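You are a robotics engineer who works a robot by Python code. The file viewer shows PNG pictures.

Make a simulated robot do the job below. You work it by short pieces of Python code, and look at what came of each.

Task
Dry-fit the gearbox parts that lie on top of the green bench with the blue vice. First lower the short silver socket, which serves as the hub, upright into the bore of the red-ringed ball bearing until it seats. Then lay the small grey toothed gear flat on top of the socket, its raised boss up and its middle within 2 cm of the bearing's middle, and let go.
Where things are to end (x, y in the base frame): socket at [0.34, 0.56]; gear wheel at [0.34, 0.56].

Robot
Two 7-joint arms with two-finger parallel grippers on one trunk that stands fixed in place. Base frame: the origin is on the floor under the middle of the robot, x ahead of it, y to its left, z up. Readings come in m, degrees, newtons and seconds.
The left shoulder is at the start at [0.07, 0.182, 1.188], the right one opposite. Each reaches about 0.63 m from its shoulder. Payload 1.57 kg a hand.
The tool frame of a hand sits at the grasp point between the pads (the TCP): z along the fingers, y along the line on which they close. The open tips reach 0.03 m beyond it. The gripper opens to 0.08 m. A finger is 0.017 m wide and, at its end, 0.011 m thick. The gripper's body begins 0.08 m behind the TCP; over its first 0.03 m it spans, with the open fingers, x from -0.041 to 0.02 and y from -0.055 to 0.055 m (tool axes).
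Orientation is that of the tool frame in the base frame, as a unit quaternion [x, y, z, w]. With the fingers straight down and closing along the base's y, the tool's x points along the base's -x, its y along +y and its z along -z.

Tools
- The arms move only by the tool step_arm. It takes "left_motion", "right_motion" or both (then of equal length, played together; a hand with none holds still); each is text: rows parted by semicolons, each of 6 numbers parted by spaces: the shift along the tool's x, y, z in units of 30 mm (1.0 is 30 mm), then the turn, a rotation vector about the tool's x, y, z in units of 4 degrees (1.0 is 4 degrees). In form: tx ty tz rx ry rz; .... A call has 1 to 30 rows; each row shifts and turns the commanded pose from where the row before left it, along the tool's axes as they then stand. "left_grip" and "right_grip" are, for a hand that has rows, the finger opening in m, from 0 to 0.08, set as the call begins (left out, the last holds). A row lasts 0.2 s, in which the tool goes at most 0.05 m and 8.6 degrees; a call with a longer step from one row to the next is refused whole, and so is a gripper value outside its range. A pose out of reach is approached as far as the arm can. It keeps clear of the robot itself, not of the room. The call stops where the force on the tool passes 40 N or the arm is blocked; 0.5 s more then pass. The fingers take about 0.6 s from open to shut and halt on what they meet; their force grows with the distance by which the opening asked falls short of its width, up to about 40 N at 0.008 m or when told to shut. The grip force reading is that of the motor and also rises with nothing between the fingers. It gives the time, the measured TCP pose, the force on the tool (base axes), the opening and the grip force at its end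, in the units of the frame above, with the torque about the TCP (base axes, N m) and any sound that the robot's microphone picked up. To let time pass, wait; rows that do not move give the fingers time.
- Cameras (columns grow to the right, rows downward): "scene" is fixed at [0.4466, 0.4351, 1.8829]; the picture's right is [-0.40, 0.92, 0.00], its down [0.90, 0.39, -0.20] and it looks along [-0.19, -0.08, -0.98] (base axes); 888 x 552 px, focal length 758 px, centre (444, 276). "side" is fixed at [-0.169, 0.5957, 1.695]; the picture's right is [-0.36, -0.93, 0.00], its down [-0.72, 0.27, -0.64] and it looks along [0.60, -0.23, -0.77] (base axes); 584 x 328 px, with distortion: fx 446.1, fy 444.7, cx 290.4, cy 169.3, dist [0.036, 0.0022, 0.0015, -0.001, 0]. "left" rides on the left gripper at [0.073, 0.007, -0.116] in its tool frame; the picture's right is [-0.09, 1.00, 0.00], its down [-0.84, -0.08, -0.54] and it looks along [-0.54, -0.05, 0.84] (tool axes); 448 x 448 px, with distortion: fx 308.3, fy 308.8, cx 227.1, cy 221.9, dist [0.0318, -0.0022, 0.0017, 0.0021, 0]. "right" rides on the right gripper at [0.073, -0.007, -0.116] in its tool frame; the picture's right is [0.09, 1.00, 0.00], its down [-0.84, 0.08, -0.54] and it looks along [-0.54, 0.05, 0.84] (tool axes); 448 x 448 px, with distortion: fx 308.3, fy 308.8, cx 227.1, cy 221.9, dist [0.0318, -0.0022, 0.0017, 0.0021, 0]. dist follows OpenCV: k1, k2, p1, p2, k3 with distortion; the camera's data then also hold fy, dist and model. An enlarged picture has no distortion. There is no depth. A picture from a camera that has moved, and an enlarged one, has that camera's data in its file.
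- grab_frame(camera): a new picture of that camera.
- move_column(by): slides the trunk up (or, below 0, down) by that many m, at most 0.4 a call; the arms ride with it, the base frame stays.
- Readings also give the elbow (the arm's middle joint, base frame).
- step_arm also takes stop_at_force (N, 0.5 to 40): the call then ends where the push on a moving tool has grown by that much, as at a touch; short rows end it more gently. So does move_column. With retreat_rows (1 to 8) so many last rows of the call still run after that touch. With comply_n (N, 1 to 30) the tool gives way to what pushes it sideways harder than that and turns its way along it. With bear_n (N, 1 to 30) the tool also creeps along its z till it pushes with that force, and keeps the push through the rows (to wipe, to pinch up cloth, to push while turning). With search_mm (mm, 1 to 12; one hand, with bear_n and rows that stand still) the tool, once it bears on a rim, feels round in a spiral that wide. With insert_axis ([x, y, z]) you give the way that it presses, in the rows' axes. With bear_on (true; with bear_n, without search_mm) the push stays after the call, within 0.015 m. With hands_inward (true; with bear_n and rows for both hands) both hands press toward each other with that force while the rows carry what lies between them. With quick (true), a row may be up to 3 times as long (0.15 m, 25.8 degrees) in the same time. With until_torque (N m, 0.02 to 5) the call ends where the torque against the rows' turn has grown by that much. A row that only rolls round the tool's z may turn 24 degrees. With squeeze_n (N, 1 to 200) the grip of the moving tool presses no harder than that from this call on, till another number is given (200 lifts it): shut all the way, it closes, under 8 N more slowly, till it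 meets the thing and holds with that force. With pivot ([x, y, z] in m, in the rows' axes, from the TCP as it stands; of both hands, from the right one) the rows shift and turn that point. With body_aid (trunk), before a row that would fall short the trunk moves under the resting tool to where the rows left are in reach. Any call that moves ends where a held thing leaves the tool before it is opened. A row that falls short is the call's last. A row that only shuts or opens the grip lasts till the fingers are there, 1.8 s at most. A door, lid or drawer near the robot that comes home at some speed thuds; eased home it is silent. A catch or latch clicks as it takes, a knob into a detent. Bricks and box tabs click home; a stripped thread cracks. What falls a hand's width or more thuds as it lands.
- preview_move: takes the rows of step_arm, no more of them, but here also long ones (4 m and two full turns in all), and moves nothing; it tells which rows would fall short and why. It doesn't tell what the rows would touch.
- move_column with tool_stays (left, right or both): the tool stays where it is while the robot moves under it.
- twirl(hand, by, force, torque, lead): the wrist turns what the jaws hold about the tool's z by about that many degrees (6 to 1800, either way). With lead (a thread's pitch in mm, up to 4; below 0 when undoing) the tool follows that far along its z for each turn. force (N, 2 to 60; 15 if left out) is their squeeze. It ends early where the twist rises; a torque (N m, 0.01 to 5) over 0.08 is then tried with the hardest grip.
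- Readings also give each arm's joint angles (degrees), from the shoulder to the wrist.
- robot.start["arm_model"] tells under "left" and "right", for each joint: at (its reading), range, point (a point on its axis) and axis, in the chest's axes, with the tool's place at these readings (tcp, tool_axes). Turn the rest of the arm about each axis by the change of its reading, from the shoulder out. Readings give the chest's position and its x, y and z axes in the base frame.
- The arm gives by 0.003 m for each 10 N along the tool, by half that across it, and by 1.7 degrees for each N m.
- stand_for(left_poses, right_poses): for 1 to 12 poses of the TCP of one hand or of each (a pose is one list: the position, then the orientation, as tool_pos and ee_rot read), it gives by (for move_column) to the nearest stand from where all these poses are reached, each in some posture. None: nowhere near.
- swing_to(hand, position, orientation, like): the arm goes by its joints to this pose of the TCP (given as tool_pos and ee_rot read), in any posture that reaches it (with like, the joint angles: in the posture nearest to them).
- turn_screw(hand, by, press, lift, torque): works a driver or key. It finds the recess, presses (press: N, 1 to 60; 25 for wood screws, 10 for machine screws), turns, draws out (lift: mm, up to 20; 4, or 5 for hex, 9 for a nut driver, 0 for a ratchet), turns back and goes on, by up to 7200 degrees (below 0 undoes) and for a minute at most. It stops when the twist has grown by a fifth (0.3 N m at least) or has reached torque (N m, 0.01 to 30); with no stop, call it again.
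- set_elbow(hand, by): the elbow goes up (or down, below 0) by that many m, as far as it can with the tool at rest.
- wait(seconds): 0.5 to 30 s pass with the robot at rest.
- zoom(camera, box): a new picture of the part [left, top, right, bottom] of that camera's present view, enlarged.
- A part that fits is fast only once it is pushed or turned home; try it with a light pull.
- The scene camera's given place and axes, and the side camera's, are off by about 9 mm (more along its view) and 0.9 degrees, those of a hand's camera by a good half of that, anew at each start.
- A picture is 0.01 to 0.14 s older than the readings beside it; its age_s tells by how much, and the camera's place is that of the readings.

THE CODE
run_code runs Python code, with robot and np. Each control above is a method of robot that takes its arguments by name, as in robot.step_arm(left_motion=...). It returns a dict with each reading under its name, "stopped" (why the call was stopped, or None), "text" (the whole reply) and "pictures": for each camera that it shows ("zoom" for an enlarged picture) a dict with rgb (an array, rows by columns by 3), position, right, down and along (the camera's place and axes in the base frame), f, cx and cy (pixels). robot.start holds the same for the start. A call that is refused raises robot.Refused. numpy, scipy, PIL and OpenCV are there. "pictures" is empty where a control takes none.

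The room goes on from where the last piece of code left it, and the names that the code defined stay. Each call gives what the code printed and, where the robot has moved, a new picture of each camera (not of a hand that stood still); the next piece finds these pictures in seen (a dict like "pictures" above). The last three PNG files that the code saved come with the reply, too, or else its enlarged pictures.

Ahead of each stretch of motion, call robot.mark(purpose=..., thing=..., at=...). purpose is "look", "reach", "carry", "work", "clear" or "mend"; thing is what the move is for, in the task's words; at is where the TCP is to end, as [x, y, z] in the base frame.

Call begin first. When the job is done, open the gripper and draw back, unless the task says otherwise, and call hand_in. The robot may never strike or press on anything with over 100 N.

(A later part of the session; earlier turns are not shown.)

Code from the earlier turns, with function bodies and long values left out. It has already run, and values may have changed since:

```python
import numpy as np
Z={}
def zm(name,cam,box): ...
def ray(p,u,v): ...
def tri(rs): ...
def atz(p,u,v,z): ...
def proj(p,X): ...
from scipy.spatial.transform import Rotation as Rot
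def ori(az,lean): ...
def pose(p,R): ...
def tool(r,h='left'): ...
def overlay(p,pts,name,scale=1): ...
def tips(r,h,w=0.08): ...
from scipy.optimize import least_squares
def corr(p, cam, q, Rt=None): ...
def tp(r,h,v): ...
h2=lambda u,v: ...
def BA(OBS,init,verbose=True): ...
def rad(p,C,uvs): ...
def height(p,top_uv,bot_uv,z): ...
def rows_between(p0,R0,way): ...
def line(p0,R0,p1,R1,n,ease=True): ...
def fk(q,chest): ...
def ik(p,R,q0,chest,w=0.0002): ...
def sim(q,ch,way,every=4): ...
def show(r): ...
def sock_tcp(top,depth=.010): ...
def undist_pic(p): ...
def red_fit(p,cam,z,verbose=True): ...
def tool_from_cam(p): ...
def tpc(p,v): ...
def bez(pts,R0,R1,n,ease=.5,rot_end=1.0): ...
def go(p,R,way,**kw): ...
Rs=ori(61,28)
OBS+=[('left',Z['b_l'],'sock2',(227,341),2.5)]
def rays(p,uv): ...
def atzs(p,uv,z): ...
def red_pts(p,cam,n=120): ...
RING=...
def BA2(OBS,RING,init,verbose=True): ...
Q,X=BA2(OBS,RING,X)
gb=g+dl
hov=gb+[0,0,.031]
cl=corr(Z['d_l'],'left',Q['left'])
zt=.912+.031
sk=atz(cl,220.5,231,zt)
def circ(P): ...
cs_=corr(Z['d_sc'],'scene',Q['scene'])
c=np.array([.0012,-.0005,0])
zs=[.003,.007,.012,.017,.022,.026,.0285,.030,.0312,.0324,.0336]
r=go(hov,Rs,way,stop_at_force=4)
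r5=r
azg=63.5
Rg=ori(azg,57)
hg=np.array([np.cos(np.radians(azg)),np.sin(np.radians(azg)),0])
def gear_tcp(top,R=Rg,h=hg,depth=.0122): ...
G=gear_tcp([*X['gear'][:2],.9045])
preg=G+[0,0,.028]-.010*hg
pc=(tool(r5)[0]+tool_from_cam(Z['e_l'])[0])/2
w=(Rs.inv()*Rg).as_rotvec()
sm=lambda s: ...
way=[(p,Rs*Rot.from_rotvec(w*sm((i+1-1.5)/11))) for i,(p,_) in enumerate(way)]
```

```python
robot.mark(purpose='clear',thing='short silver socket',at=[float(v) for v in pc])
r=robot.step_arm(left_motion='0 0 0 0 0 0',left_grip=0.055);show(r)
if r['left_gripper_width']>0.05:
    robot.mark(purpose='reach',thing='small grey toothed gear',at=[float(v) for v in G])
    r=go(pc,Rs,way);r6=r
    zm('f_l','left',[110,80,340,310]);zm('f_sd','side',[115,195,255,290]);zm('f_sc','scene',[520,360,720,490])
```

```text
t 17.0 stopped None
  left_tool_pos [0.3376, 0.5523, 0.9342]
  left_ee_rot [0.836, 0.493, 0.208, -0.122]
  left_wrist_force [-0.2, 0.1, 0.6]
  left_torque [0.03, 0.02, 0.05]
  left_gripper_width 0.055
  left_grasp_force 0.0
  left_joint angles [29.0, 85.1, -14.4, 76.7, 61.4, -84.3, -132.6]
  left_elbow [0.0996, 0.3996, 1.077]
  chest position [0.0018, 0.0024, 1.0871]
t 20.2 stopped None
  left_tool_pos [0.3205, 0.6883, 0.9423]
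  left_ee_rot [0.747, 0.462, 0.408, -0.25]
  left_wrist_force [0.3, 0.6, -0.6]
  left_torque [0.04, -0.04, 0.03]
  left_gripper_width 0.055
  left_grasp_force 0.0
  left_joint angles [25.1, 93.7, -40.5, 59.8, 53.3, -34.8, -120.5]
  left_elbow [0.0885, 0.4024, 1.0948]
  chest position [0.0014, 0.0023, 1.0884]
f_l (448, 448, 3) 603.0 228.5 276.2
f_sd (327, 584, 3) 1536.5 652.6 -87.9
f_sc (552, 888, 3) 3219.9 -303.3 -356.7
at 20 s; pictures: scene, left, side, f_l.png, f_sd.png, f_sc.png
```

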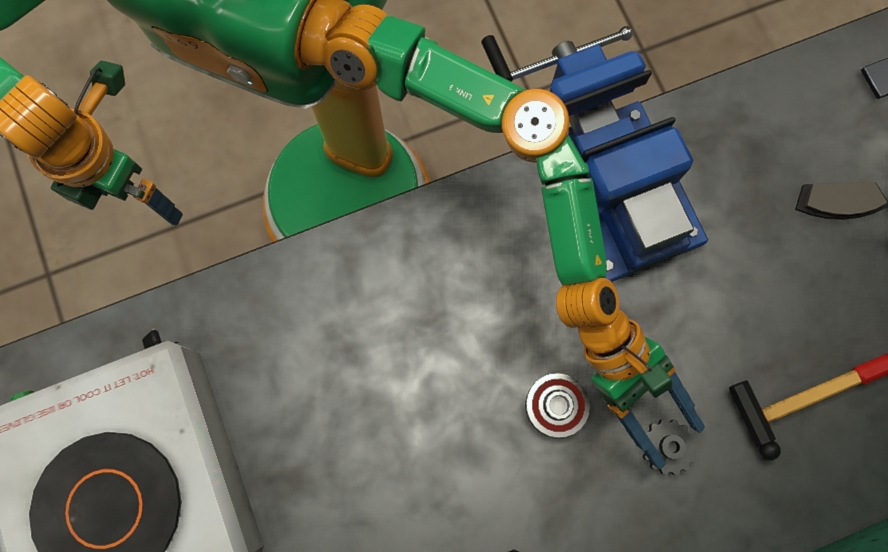

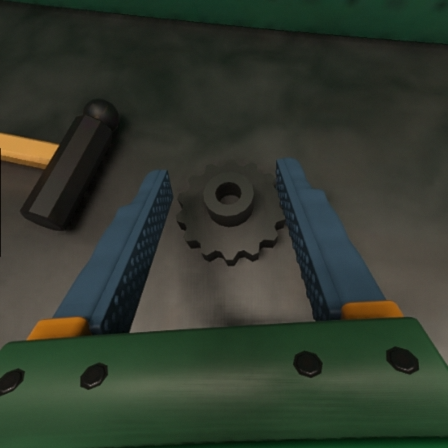

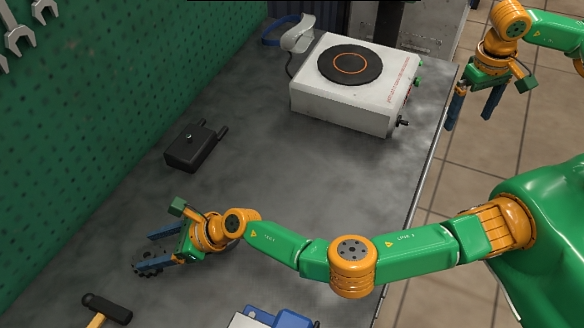

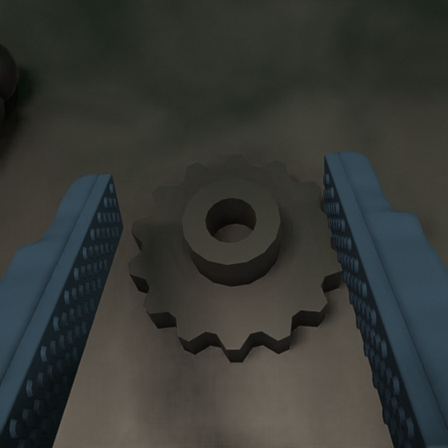

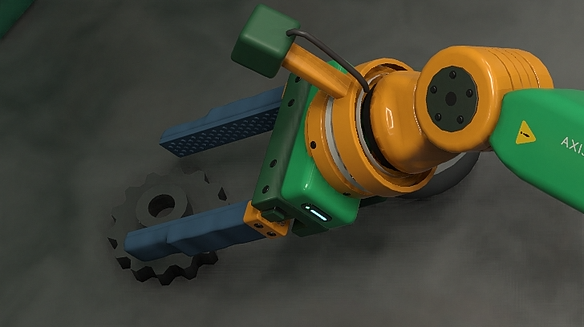

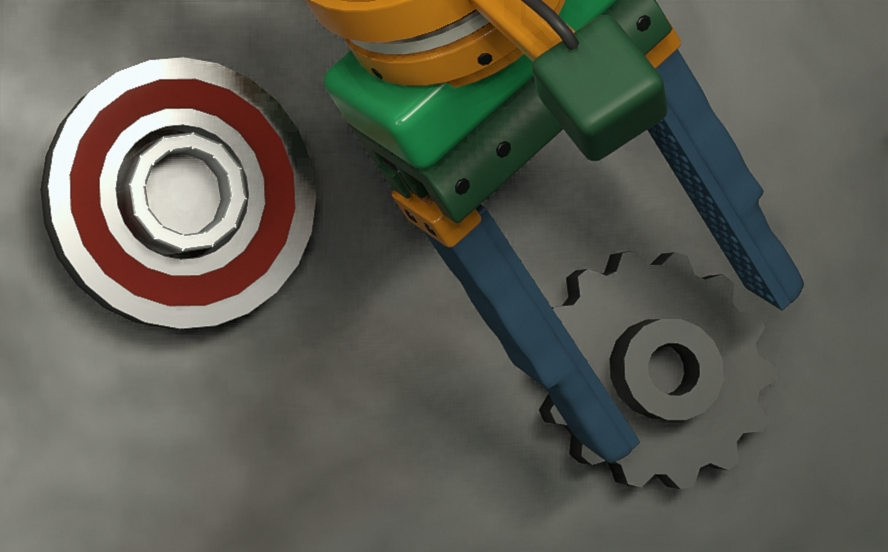

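```python
OBS+=[('left',Z['f_l'],'gear',(231,219.5),1.5),('scene',Z['f_sc'],'gear',(674.5,369.5),1.5),('side',Z['f_sd'],'gear',(162,206),1.5),
('scene',Z['f_sc'],tp(r6,'left',[.0085,.0275,.03]),(639,442),4),('scene',Z['f_sc'],tp(r6,'left',[.0085,-.0275,.03]),(783,310),4),
('side',Z['f_sd'],tp(r6,'left',[.0085,.0275,.03]),(159,144),2),('side',Z['f_sd'],tp(r6,'left',[-.0085,.0275,.03]),(179,157),2)]
Q,X=BA2(OBS,RING,X)
fl=corr(Z['f_l'],'left',Q['left']);fs=corr(Z['f_sc'],'scene',Q['scene'])
for z in (.902,.904,.906,.908):
    print(z,circ(atzs(fl,np.array([(182,222),(280,215),(228,264),(246,263),(194,249),(270,246)],float),z)),circ(atzs(fs,np.array([(625,370),(724,369),(674,319),(674,420)],float),z)))
print('boss h',height(fl,(236,264.5),(236,286),X['gear'][2]),'disc',height(fl,(236,350),(236,362),X['gear'][2]-.015))
print('sock now',atz(fs,188.5,191.5,.912))
print(tool_from_cam(Z['f_l'])[0],np.degrees((tool_from_cam(Z['f_l'])[1]*Rg.inv()).as_rotvec()),np.degrees((tool(r6)[1]*Rg.inv()).as_rotvec()))
```

```text
scene [ 7.8 -2.3  3.8] [0.47 0.23 0.35]
side [-0.7  1.4 -5.9] [-0.03 -0.15  0.05]
left [2.6 5.7 1.5] [ 0.3  -0.24  0.06]
sock [0.2934 0.4443 0.9127] [0.5 0.4 1.3]
bear [0.3421 0.5602 0.9005] [0.4 0.3 0.8]
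gear [0.3342 0.7117 0.9075] [0.5 0.6 1.2]
sock2 [0.3444 0.4638 0.9127] [0.4 0.4 1.3]
rmid 0.02924 [ 0.2 -1.1  0.9  1.2 -0.8 -0.2 -0.7  1.   1.2 -0.2 -1.  -0.7 -0.9  0.6
  0.8  0.4 -0.8 -0.4 -0.1  0.2 -0.9 -0.1  1.3  0.4 -1.3 -1.1 -1.9 -0.3
  0.2 -0.1 -0.4 -0.1 -0.5 -0.1 -0.2  0.1 -0.8 -0.6 -0.3 -0.2 -0.6  0.2
 -0.3 -0.   0.8 -1.6  1.2  1.6 -1.  -0.6  0.7 -1.8 -0.4  0.3 -0.7  0.8
 -0.5  0.  -0.8 -0.2  0.9 -1.1 -0.7  0.1 -0.2 -0.2  0.6  0.3]
0.902 (array([0.3366, 0.7149, 0.0151]), np.float64(0.0004)) (array([0.3335, 0.7134, 0.0147]), np.float64(0.0))
0.904 (array([0.3362, 0.7138, 0.015 ]), np.float64(0.0004)) (array([0.3337, 0.7128, 0.0146]), np.float64(0.0))
0.906 (array([0.3358, 0.7128, 0.0148]), np.float64(0.0004)) (array([0.334 , 0.7123, 0.0146]), np.float64(0.0))
0.908 (array([0.3353, 0.7117, 0.0146]), np.float64(0.0004)) (array([0.3342, 0.7117, 0.0146]), np.float64(0.0))
boss h 0.0151 disc 0.0118
sock now [0.34266813 0.56070463 0.912     ]
[0.32135193 0.68798553 0.94284938] [ 0.08812681 -0.18968801 -0.12532991] [ 0.05540402 -0.2513136  -0.13725289]
at 20 s; pictures: none, as the robot has not moved
```

```python
pc=np.array([.3209,.6881,.9426])
G=gear_tcp([.335,.7122,.906],depth=.012);print(G)
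robot.mark(purpose='reach',thing='small grey toothed gear',at=[float(v) for v in G])
r=go(pc,Rg,line(pc,Rg,G,Rg,5),stop_at_force=4)
if r['stopped'] is None:
    r=robot.step_arm(left_motion='0 0 0 0 0 0',left_grip=0.0,squeeze_n=32);show(r)
r7=r
zm('g_l','left',[110,70,340,300]);zm('g_sd','side',[115,215,215,290]);zm('g_sc','scene',[520,360,720,490])
```

```text
[0.32717785 0.69651119 0.91746787]
t 22.2 stopped None
  left_tool_pos [0.3267, 0.6969, 0.9181]
  left_ee_rot [0.747, 0.463, 0.407, -0.251]
  left_wrist_force [-0.5, 0.0, 1.6]
  left_torque [0.05, 0.02, 0.01]
  left_gripper_width 0.055
  left_grasp_force 0.1
  left_joint angles [28.1, 84.9, -37.3, 50.2, 49.9, -33.1, -127.5]
  left_elbow [0.0991, 0.3964, 1.067]
  chest position [0.0014, 0.0022, 1.0884]
t 23.7 stopped None
  left_tool_pos [0.3265, 0.6966, 0.9185]
  left_ee_rot [0.747, 0.463, 0.408, -0.249]
  left_wrist_force [0.4, 0.5, 0.9]
  left_torque [0.0, 0.07, 0.03]
  left_gripper_width 0.0282
  left_grasp_force 31.4
  left_joint angles [27.6, 85.4, -37.5, 50.7, 50.3, -33.0, -126.9]
  left_elbow [0.0986, 0.3984, 1.0665]
  chest position [0.0017, 0.0023, 1.0884]
g_l (448, 448, 3) 603.0 228.5 295.4
g_sd (327, 584, 3) 1946.9 835.4 -198.4
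g_sc (552, 888, 3) 3219.9 -303.3 -356.7
at 24 s; pictures: scene, left, side, g_l.png, g_sd.png, g_sc.png
```

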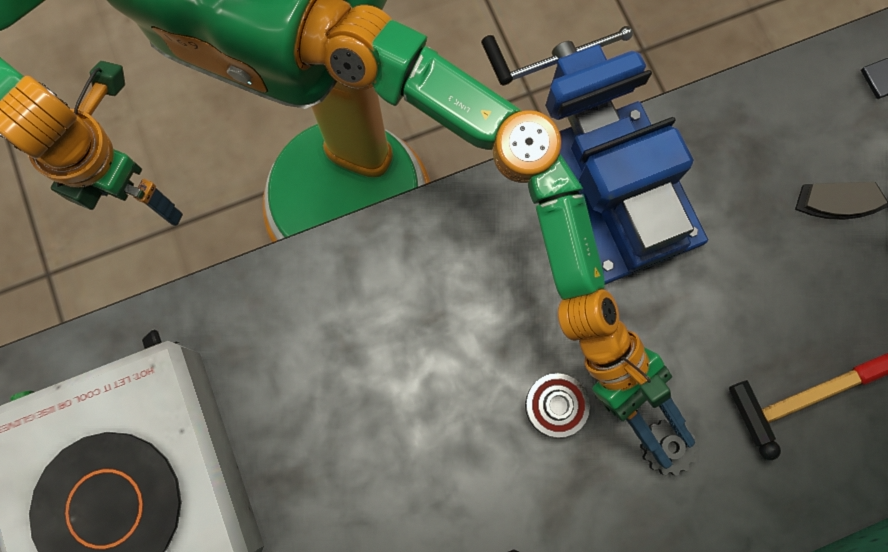

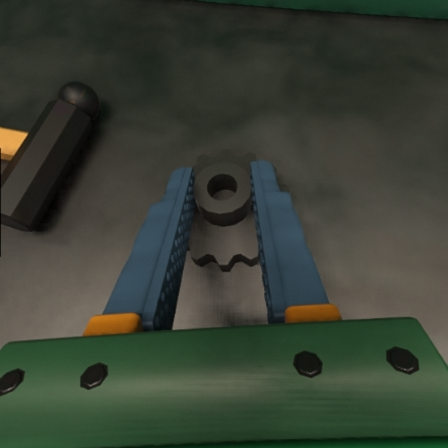

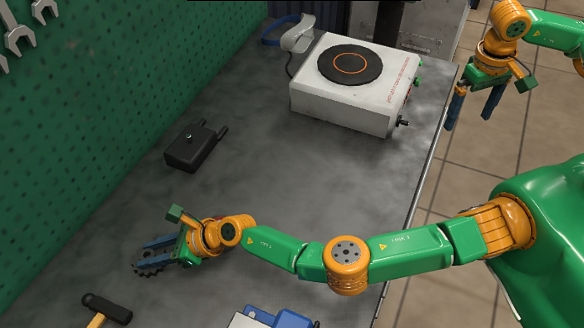

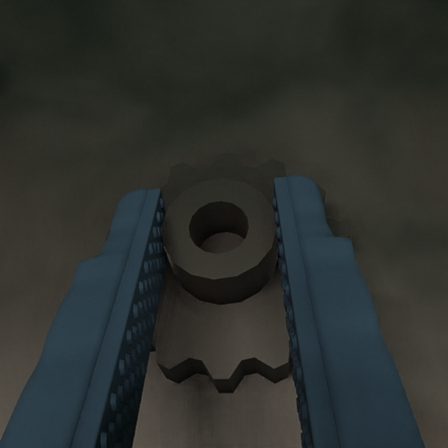

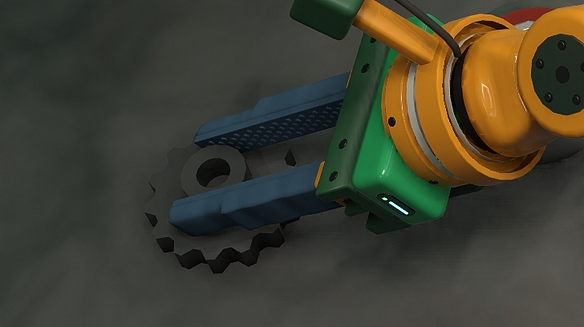

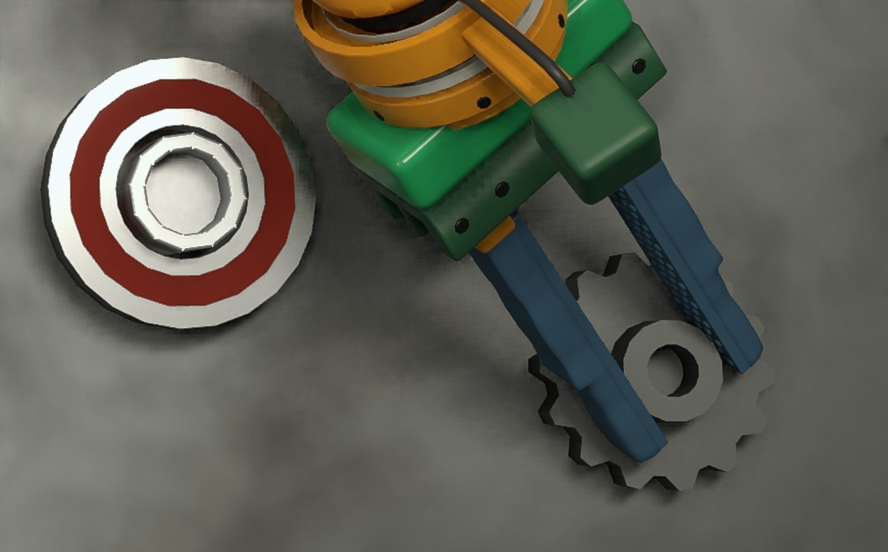

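```python
gl=corr(Z['g_l'],'left',Q['left']);gs=corr(Z['g_sc'],'scene',Q['scene'])
gc=(atz(gl,219,226.5,.9065)+atz(gs,673.5,371,.9065))/2;print(atz(gl,219,226.5,.9065),atz(gs,673.5,371,.9065))
dl=np.r_[np.array([.3425,.5603])-gc[:2],.036];Gp=G+dl;hov=Gp+[0,0,.011]
way=bez([G,G+[0,0,.065],G+[0,-.01,.07],Gp+[0,0.0,.035],hov],Rg,Rg,15,ease=.7)
for w in way: print((w[0]-G).round(3),end='')
print();q=sim(np.array(r7['left_joint angles']),np.array(r7['chest position']),way+line(hov,Rg,Gp,Rg,2),3)
robot.mark(purpose='carry',thing='small grey toothed gear',at=[float(v) for v in Gp])
r=go(G,Rg,way);r8=r
zm('h_l','left',[110,70,340,300]);zm('h_sd','side',[175,185,275,260]);zm('h_sc','scene',[510,360,610,450])
```

```text
[0.33537837 0.71279637 0.9065    ] [0.33457441 0.7119985  0.9065    ]
[ 0.    -0.     0.007][ 0.    -0.001  0.017][ 0.    -0.002  0.029][ 0.    -0.006  0.04 ][ 0.001 -0.013  0.049][ 0.001 -0.025  0.057][ 0.002 -0.041  0.062][ 0.003 -0.062  0.064][ 0.004 -0.084  0.065][ 0.005 -0.107  0.064][ 0.006 -0.126  0.061][ 0.007 -0.14   0.057][ 0.007 -0.148  0.053][ 0.007 -0.151  0.05 ][ 0.008 -0.152  0.047]
[0.327 0.694 0.946] [  33.   86.  -35.   51.   51.  -38. -133.] elbow [0.1   0.399 1.075] 0.0
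[0.328 0.672 0.974] [  31.   95.  -39.   65.   52.  -44. -122.] elbow [0.082 0.401 1.102] 0.0
[0.331 0.612 0.982] [  32.  105.  -45.   90.   46.  -53. -101.] elbow [0.061 0.397 1.132] 0.0
[0.334 0.557 0.975] [ 33. 106. -45. 107.  40. -65. -89.] elbow [0.058 0.396 1.136] 0.0
[0.335 0.544 0.964] [ 32. 105. -46. 110.  37. -67. -85.] elbow [0.061 0.397 1.132] 0.0
[0.335 0.544 0.953] [ 32. 104. -48. 110.  35. -67. -83.] elbow [0.063 0.398 1.129] 0.0
t 27.1 stopped None
  left_tool_pos [0.3338, 0.5441, 0.9654]
  left_ee_rot [0.747, 0.463, 0.407, -0.25]
  left_wrist_force [-0.3, 0.0, -1.5]
  left_torque [0.0, 0.04, -0.01]
  left_gripper_width 0.0282
  left_grasp_force 31.3
  left_joint angles [28.9, 107.4, -44.0, 112.1, 38.0, -66.6, -82.4]
  left_elbow [0.0577, 0.3933, 1.1382]
  chest position [0.0018, 0.0024, 1.0883]
h_l (448, 448, 3) 603.0 228.5 295.4
h_sd (327, 584, 3) 1944.8 575.9 -68.3
h_sc (552, 888, 3) 4650.9 -267.5 -515.2
at 27 s; pictures: scene, left, side, h_l.png, h_sd.png, h_sc.png
```

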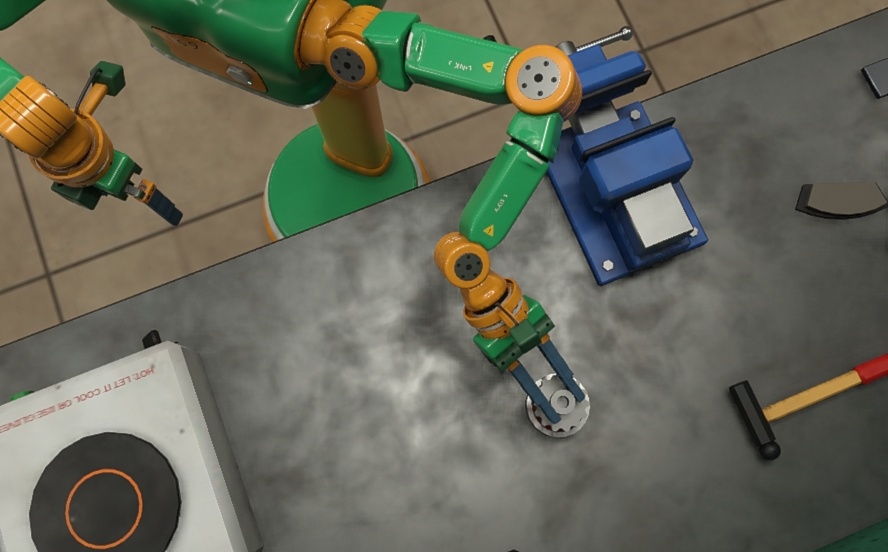

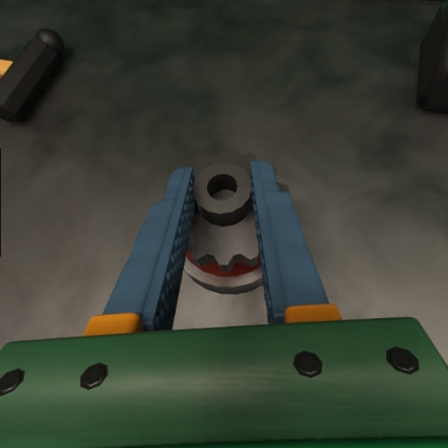

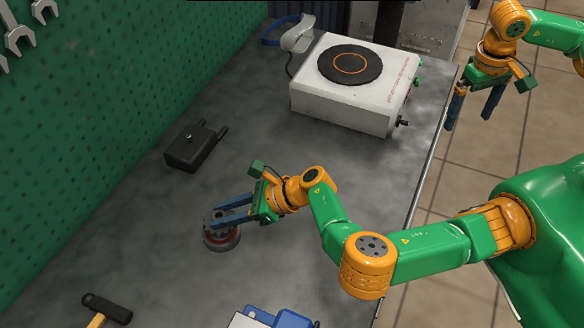

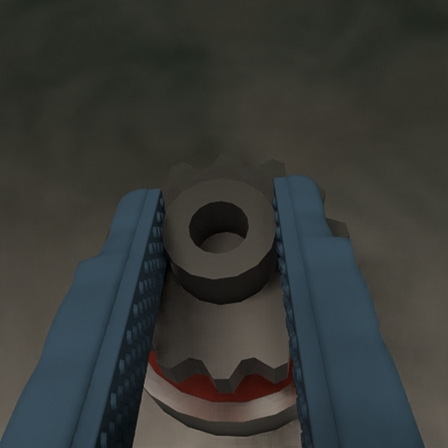

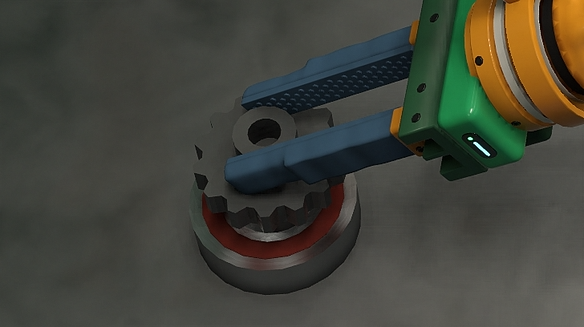

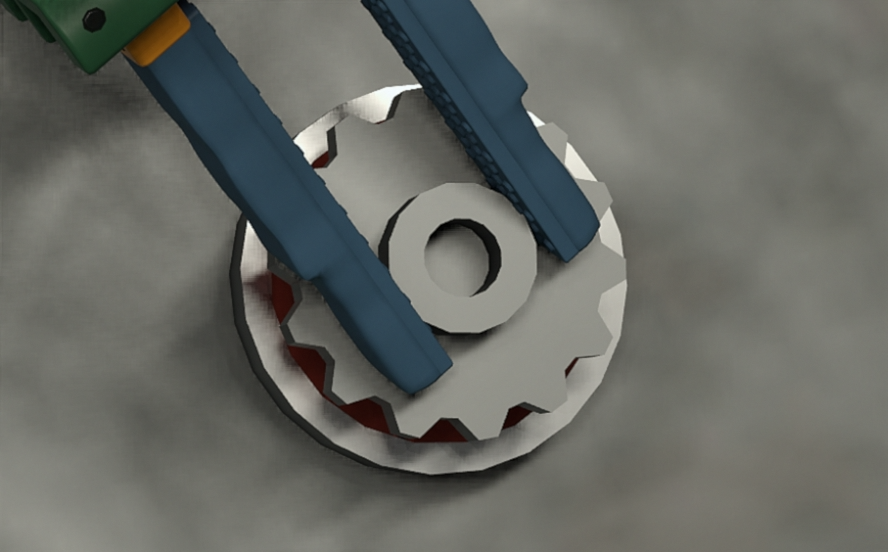

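```python
hsn=corr(Z['h_sc'],'scene',Q['scene']);hsd=corr(Z['h_sd'],'side',Q['side'])
gt,_=tri([ray(hsn,463,258),ray(hsd,264,130)]);print(gt,_,atz(hsn,463,258,.9535),atz(corr(Z['h_l'],'left',Q['left']),219,226.5,.9535))
gcur=atz(hsn,463,258,.9535)
c=np.r_[np.array([.3425,.5604])-gcur[:2],0];print(c)
if np.linalg.norm(c)<.004:
    zs=[.003,.006,.008,.0095,.0107,.0119,.0131,.0143,.0155]
    way=[(hov+c*min(1,(i+1)/2)-[0,0,z],Rg) for i,z in enumerate(zs)]
    robot.mark(purpose='carry',thing='small grey toothed gear',at=[float(v) for v in Gp+c])
    r=go(hov,Rg,way,stop_at_force=4);r9=r
    zm('i_l','left',[110,70,340,300]);zm('i_sd','side',[175,185,275,260]);zm('i_sc','scene',[510,360,610,450])
```

```text
[0.34217241 0.5575123  0.95582744] [0.0001, 0.0001] [0.34194472 0.55790306 0.9535    ] [0.3431033  0.56057312 0.9535    ]
[0.00055528 0.00249694 0.        ]
t 29.2 stopped stopped in row 8 (left hand): the force on the tool changed by as much as was asked; the commanded pose now lies on the row's line, as far along as the tool got
  left_tool_pos [0.3353, 0.5459, 0.9539]
  left_ee_rot [0.747, 0.463, 0.407, -0.25]
  left_wrist_force [-0.3, 0.5, -0.2]
  left_torque [-0.01, 0.01, 0.01]
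  left_gripper_width 0.0282
  left_grasp_force 31.7
  left_joint angles [28.0, 106.2, -45.3, 111.1, 35.9, -65.5, -80.9]
  left_elbow [0.0627, 0.3951, 1.1337]
  chest position [0.0015, 0.0022, 1.0883]
i_l (448, 448, 3) 603.0 228.5 295.4
i_sd (327, 584, 3) 1944.8 575.9 -68.3
i_sc (552, 888, 3) 4650.9 -267.5 -515.2
at 29 s; pictures: scene, left, side, i_l.png, i_sd.png, i_sc.png
```

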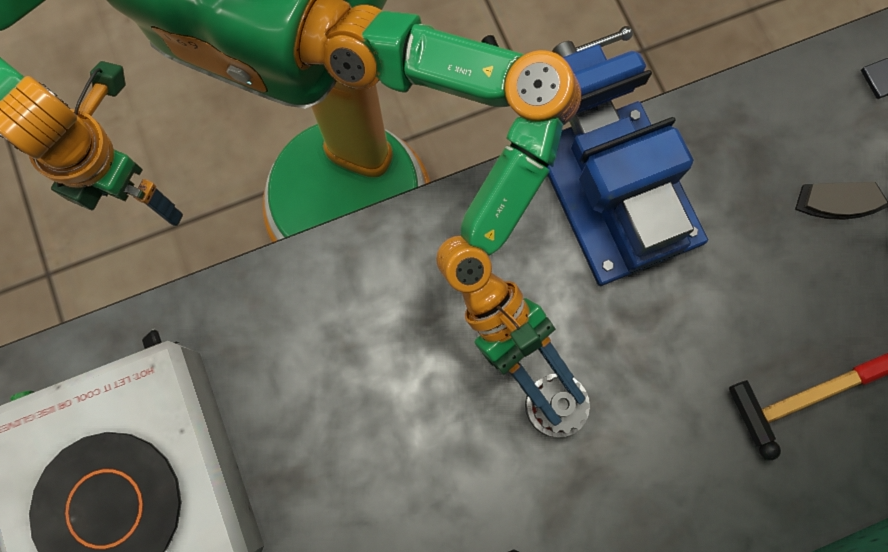

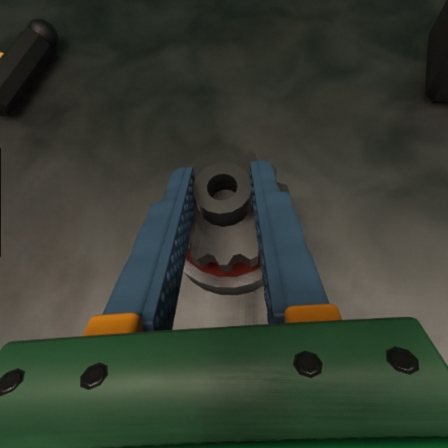

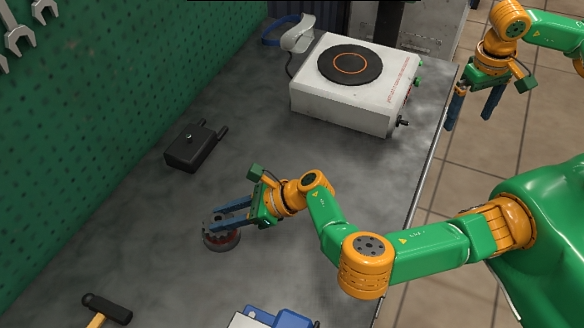

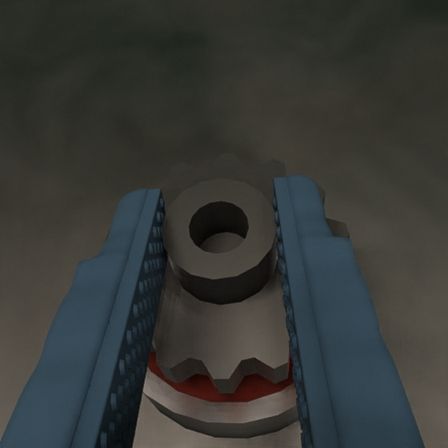

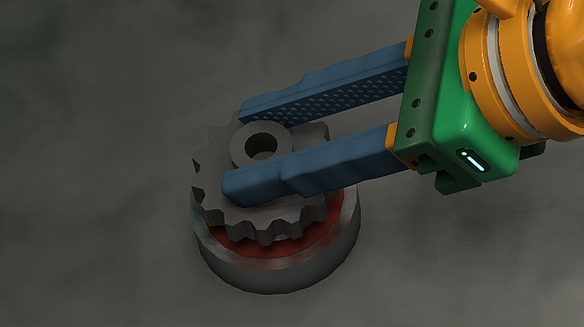

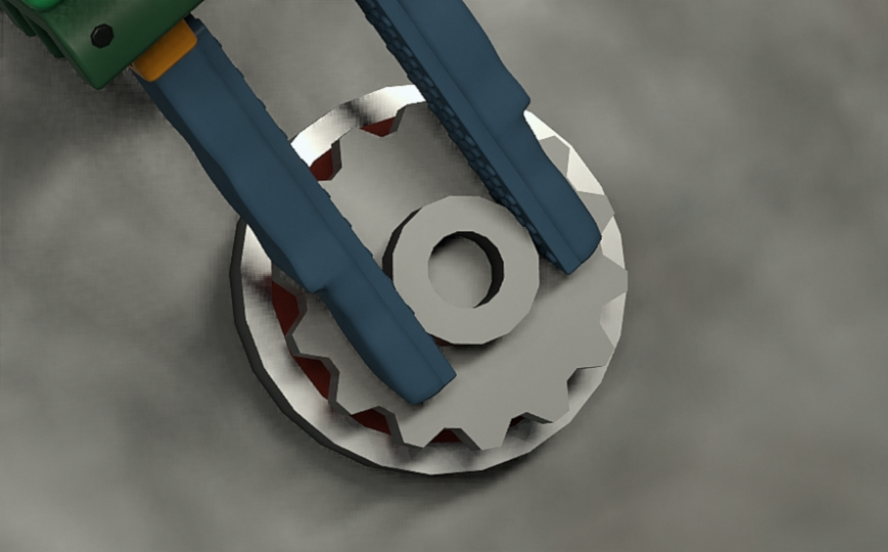

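```python
pc,_=tool(r9);end=pc+[0,0,.095]-.04*hg
way=bez([pc,pc+[0,0,.05],end],Rg,Rg,7,ease=.7)
sim(np.array(r9['left_joint angles']),np.array(r9['chest position']),way,3)
robot.mark(purpose='clear',thing='small grey toothed gear',at=[float(v) for v in end])
r=robot.step_arm(left_motion='0 0 0 0 0 0',left_grip=0.06);show(r)
if r['left_gripper_width']>0.055:
    r=go(pc,Rg,way);r10=r
    zm('j_l','left',[110,70,340,300]);zm('j_sd','side',[175,185,275,260]);zm('j_sc','scene',[510,360,610,450])
```

```text
[0.332 0.54  0.993] [ 30. 109. -39. 112.  44. -69. -88.] elbow [0.055 0.393 1.148] 0.0
[0.32  0.516 1.042] [ 33. 115. -31. 118.  53. -76. -92.] elbow [0.041 0.385 1.168] 0.0
[0.317 0.51  1.049] [ 33. 116. -29. 119.  55. -78. -93.] elbow [0.038 0.383 1.171] 0.0
t 29.9 stopped None
  left_tool_pos [0.3351, 0.5457, 0.9537]
  left_ee_rot [0.747, 0.463, 0.406, -0.25]
  left_wrist_force [0.4, -0.4, -0.4]
  left_torque [0.02, 0.02, -0.01]
  left_gripper_width 0.0604
  left_grasp_force 0.0
  left_joint angles [28.0, 106.2, -45.3, 111.0, 36.0, -65.5, -80.9]
  left_elbow [0.0627, 0.3951, 1.1337]
  chest position [0.0015, 0.002, 1.0883]
t 32.3 stopped None
  left_tool_pos [0.3174, 0.5103, 1.0478]
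  left_ee_rot [0.747, 0.463, 0.406, -0.25]
  left_wrist_force [-0.8, 0.5, -0.7]
  left_torque [-0.01, 0.0, -0.02]
  left_gripper_width 0.0604
  left_grasp_force 0.1
  left_joint angles [33.5, 117.6, -29.8, 120.2, 55.6, -76.7, -91.8]
  left_elbow [0.0358, 0.3836, 1.1731]
  chest position [0.0031, 0.003, 1.0872]
j_l (448, 448, 3) 603.0 228.5 295.4
j_sd (327, 584, 3) 1944.8 575.9 -68.3
j_sc (552, 888, 3) 4650.9 -267.5 -515.2
at 32 s; pictures: scene, left, side, j_l.png, j_sd.png, j_sc.png
```

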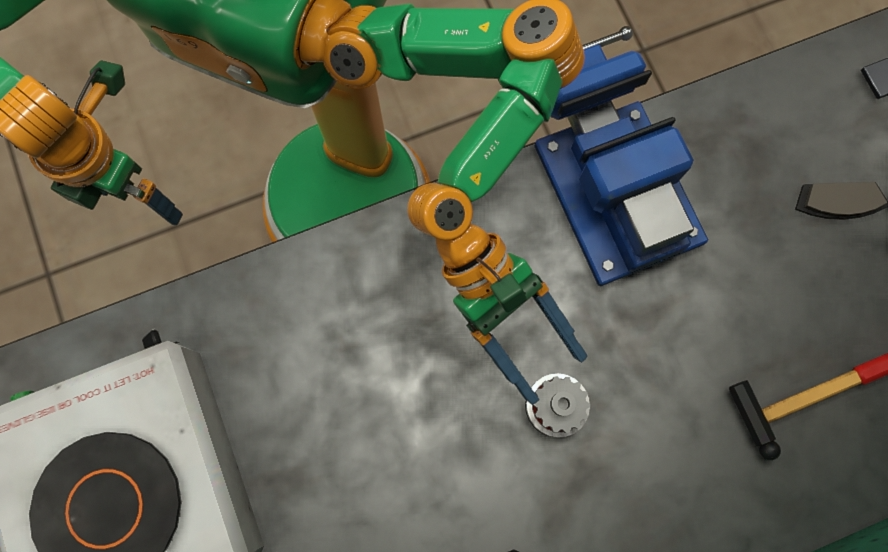

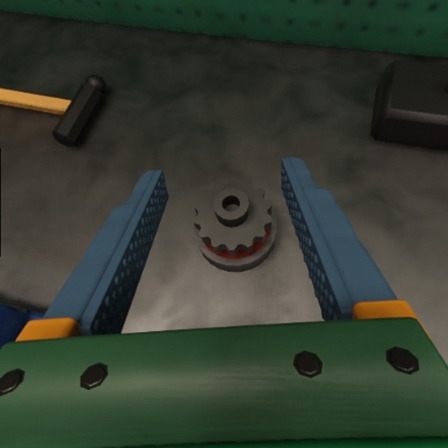

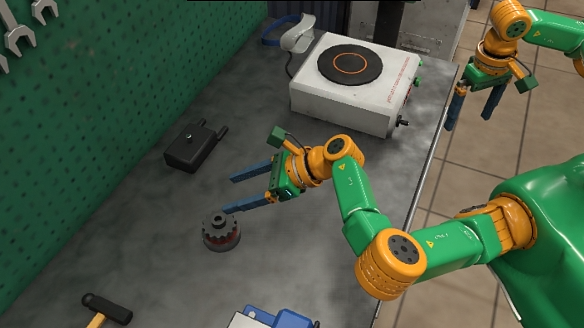

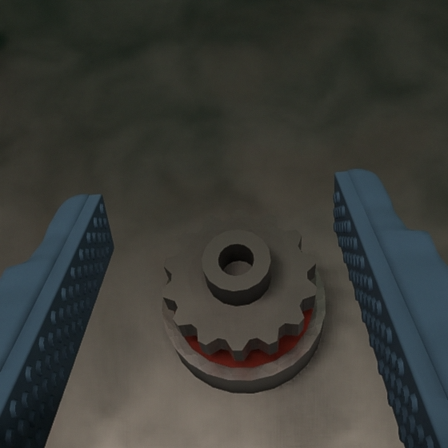

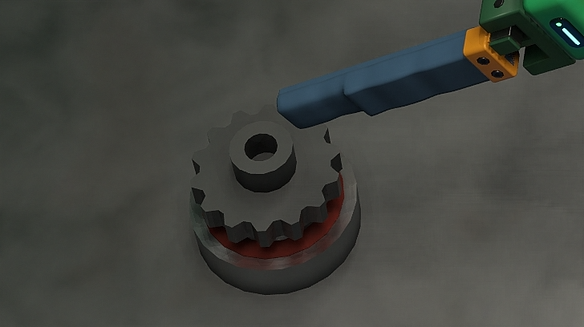

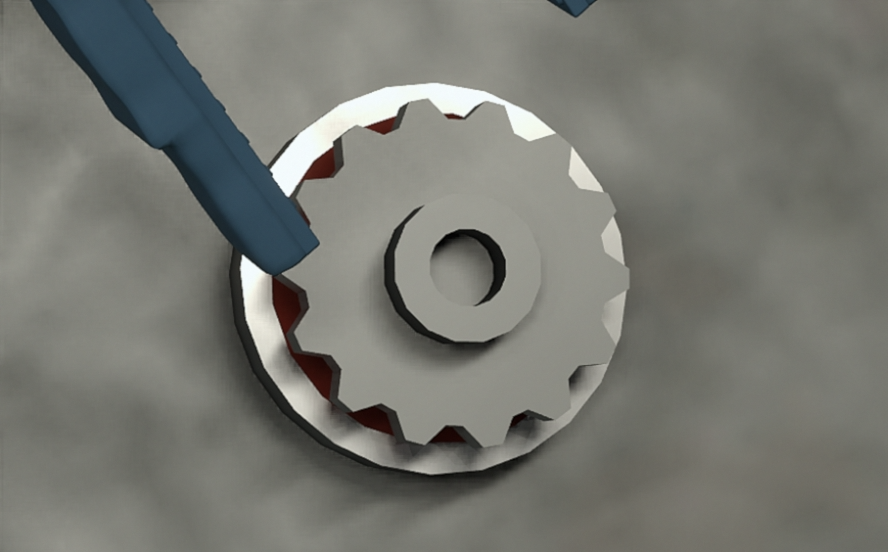

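```python
gt,e=tri([ray(corr(Z['j_sc'],'scene',Q['scene']),468,268),ray(corr(Z['j_sd'],'side',Q['side']),261,147),ray(corr(Z['j_l'],'left',Q['left']),236,259)])
print(gt,e,'offset from bearing mm',np.linalg.norm(gt[:2]-X['bear'][:2])*1000,'rise mm',(gt[2]-X['gear'][2])*1000)
```

```text
[0.34252779 0.56096193 0.94457246] [0.0003, 0.0011, 0.0013] offset from bearing mm 0.8184135039522721 rise mm 37.105714754847696
at 32 s; pictures: none, as the robot has not moved
```

Request:
hand_in()

```text
Handed in.
```

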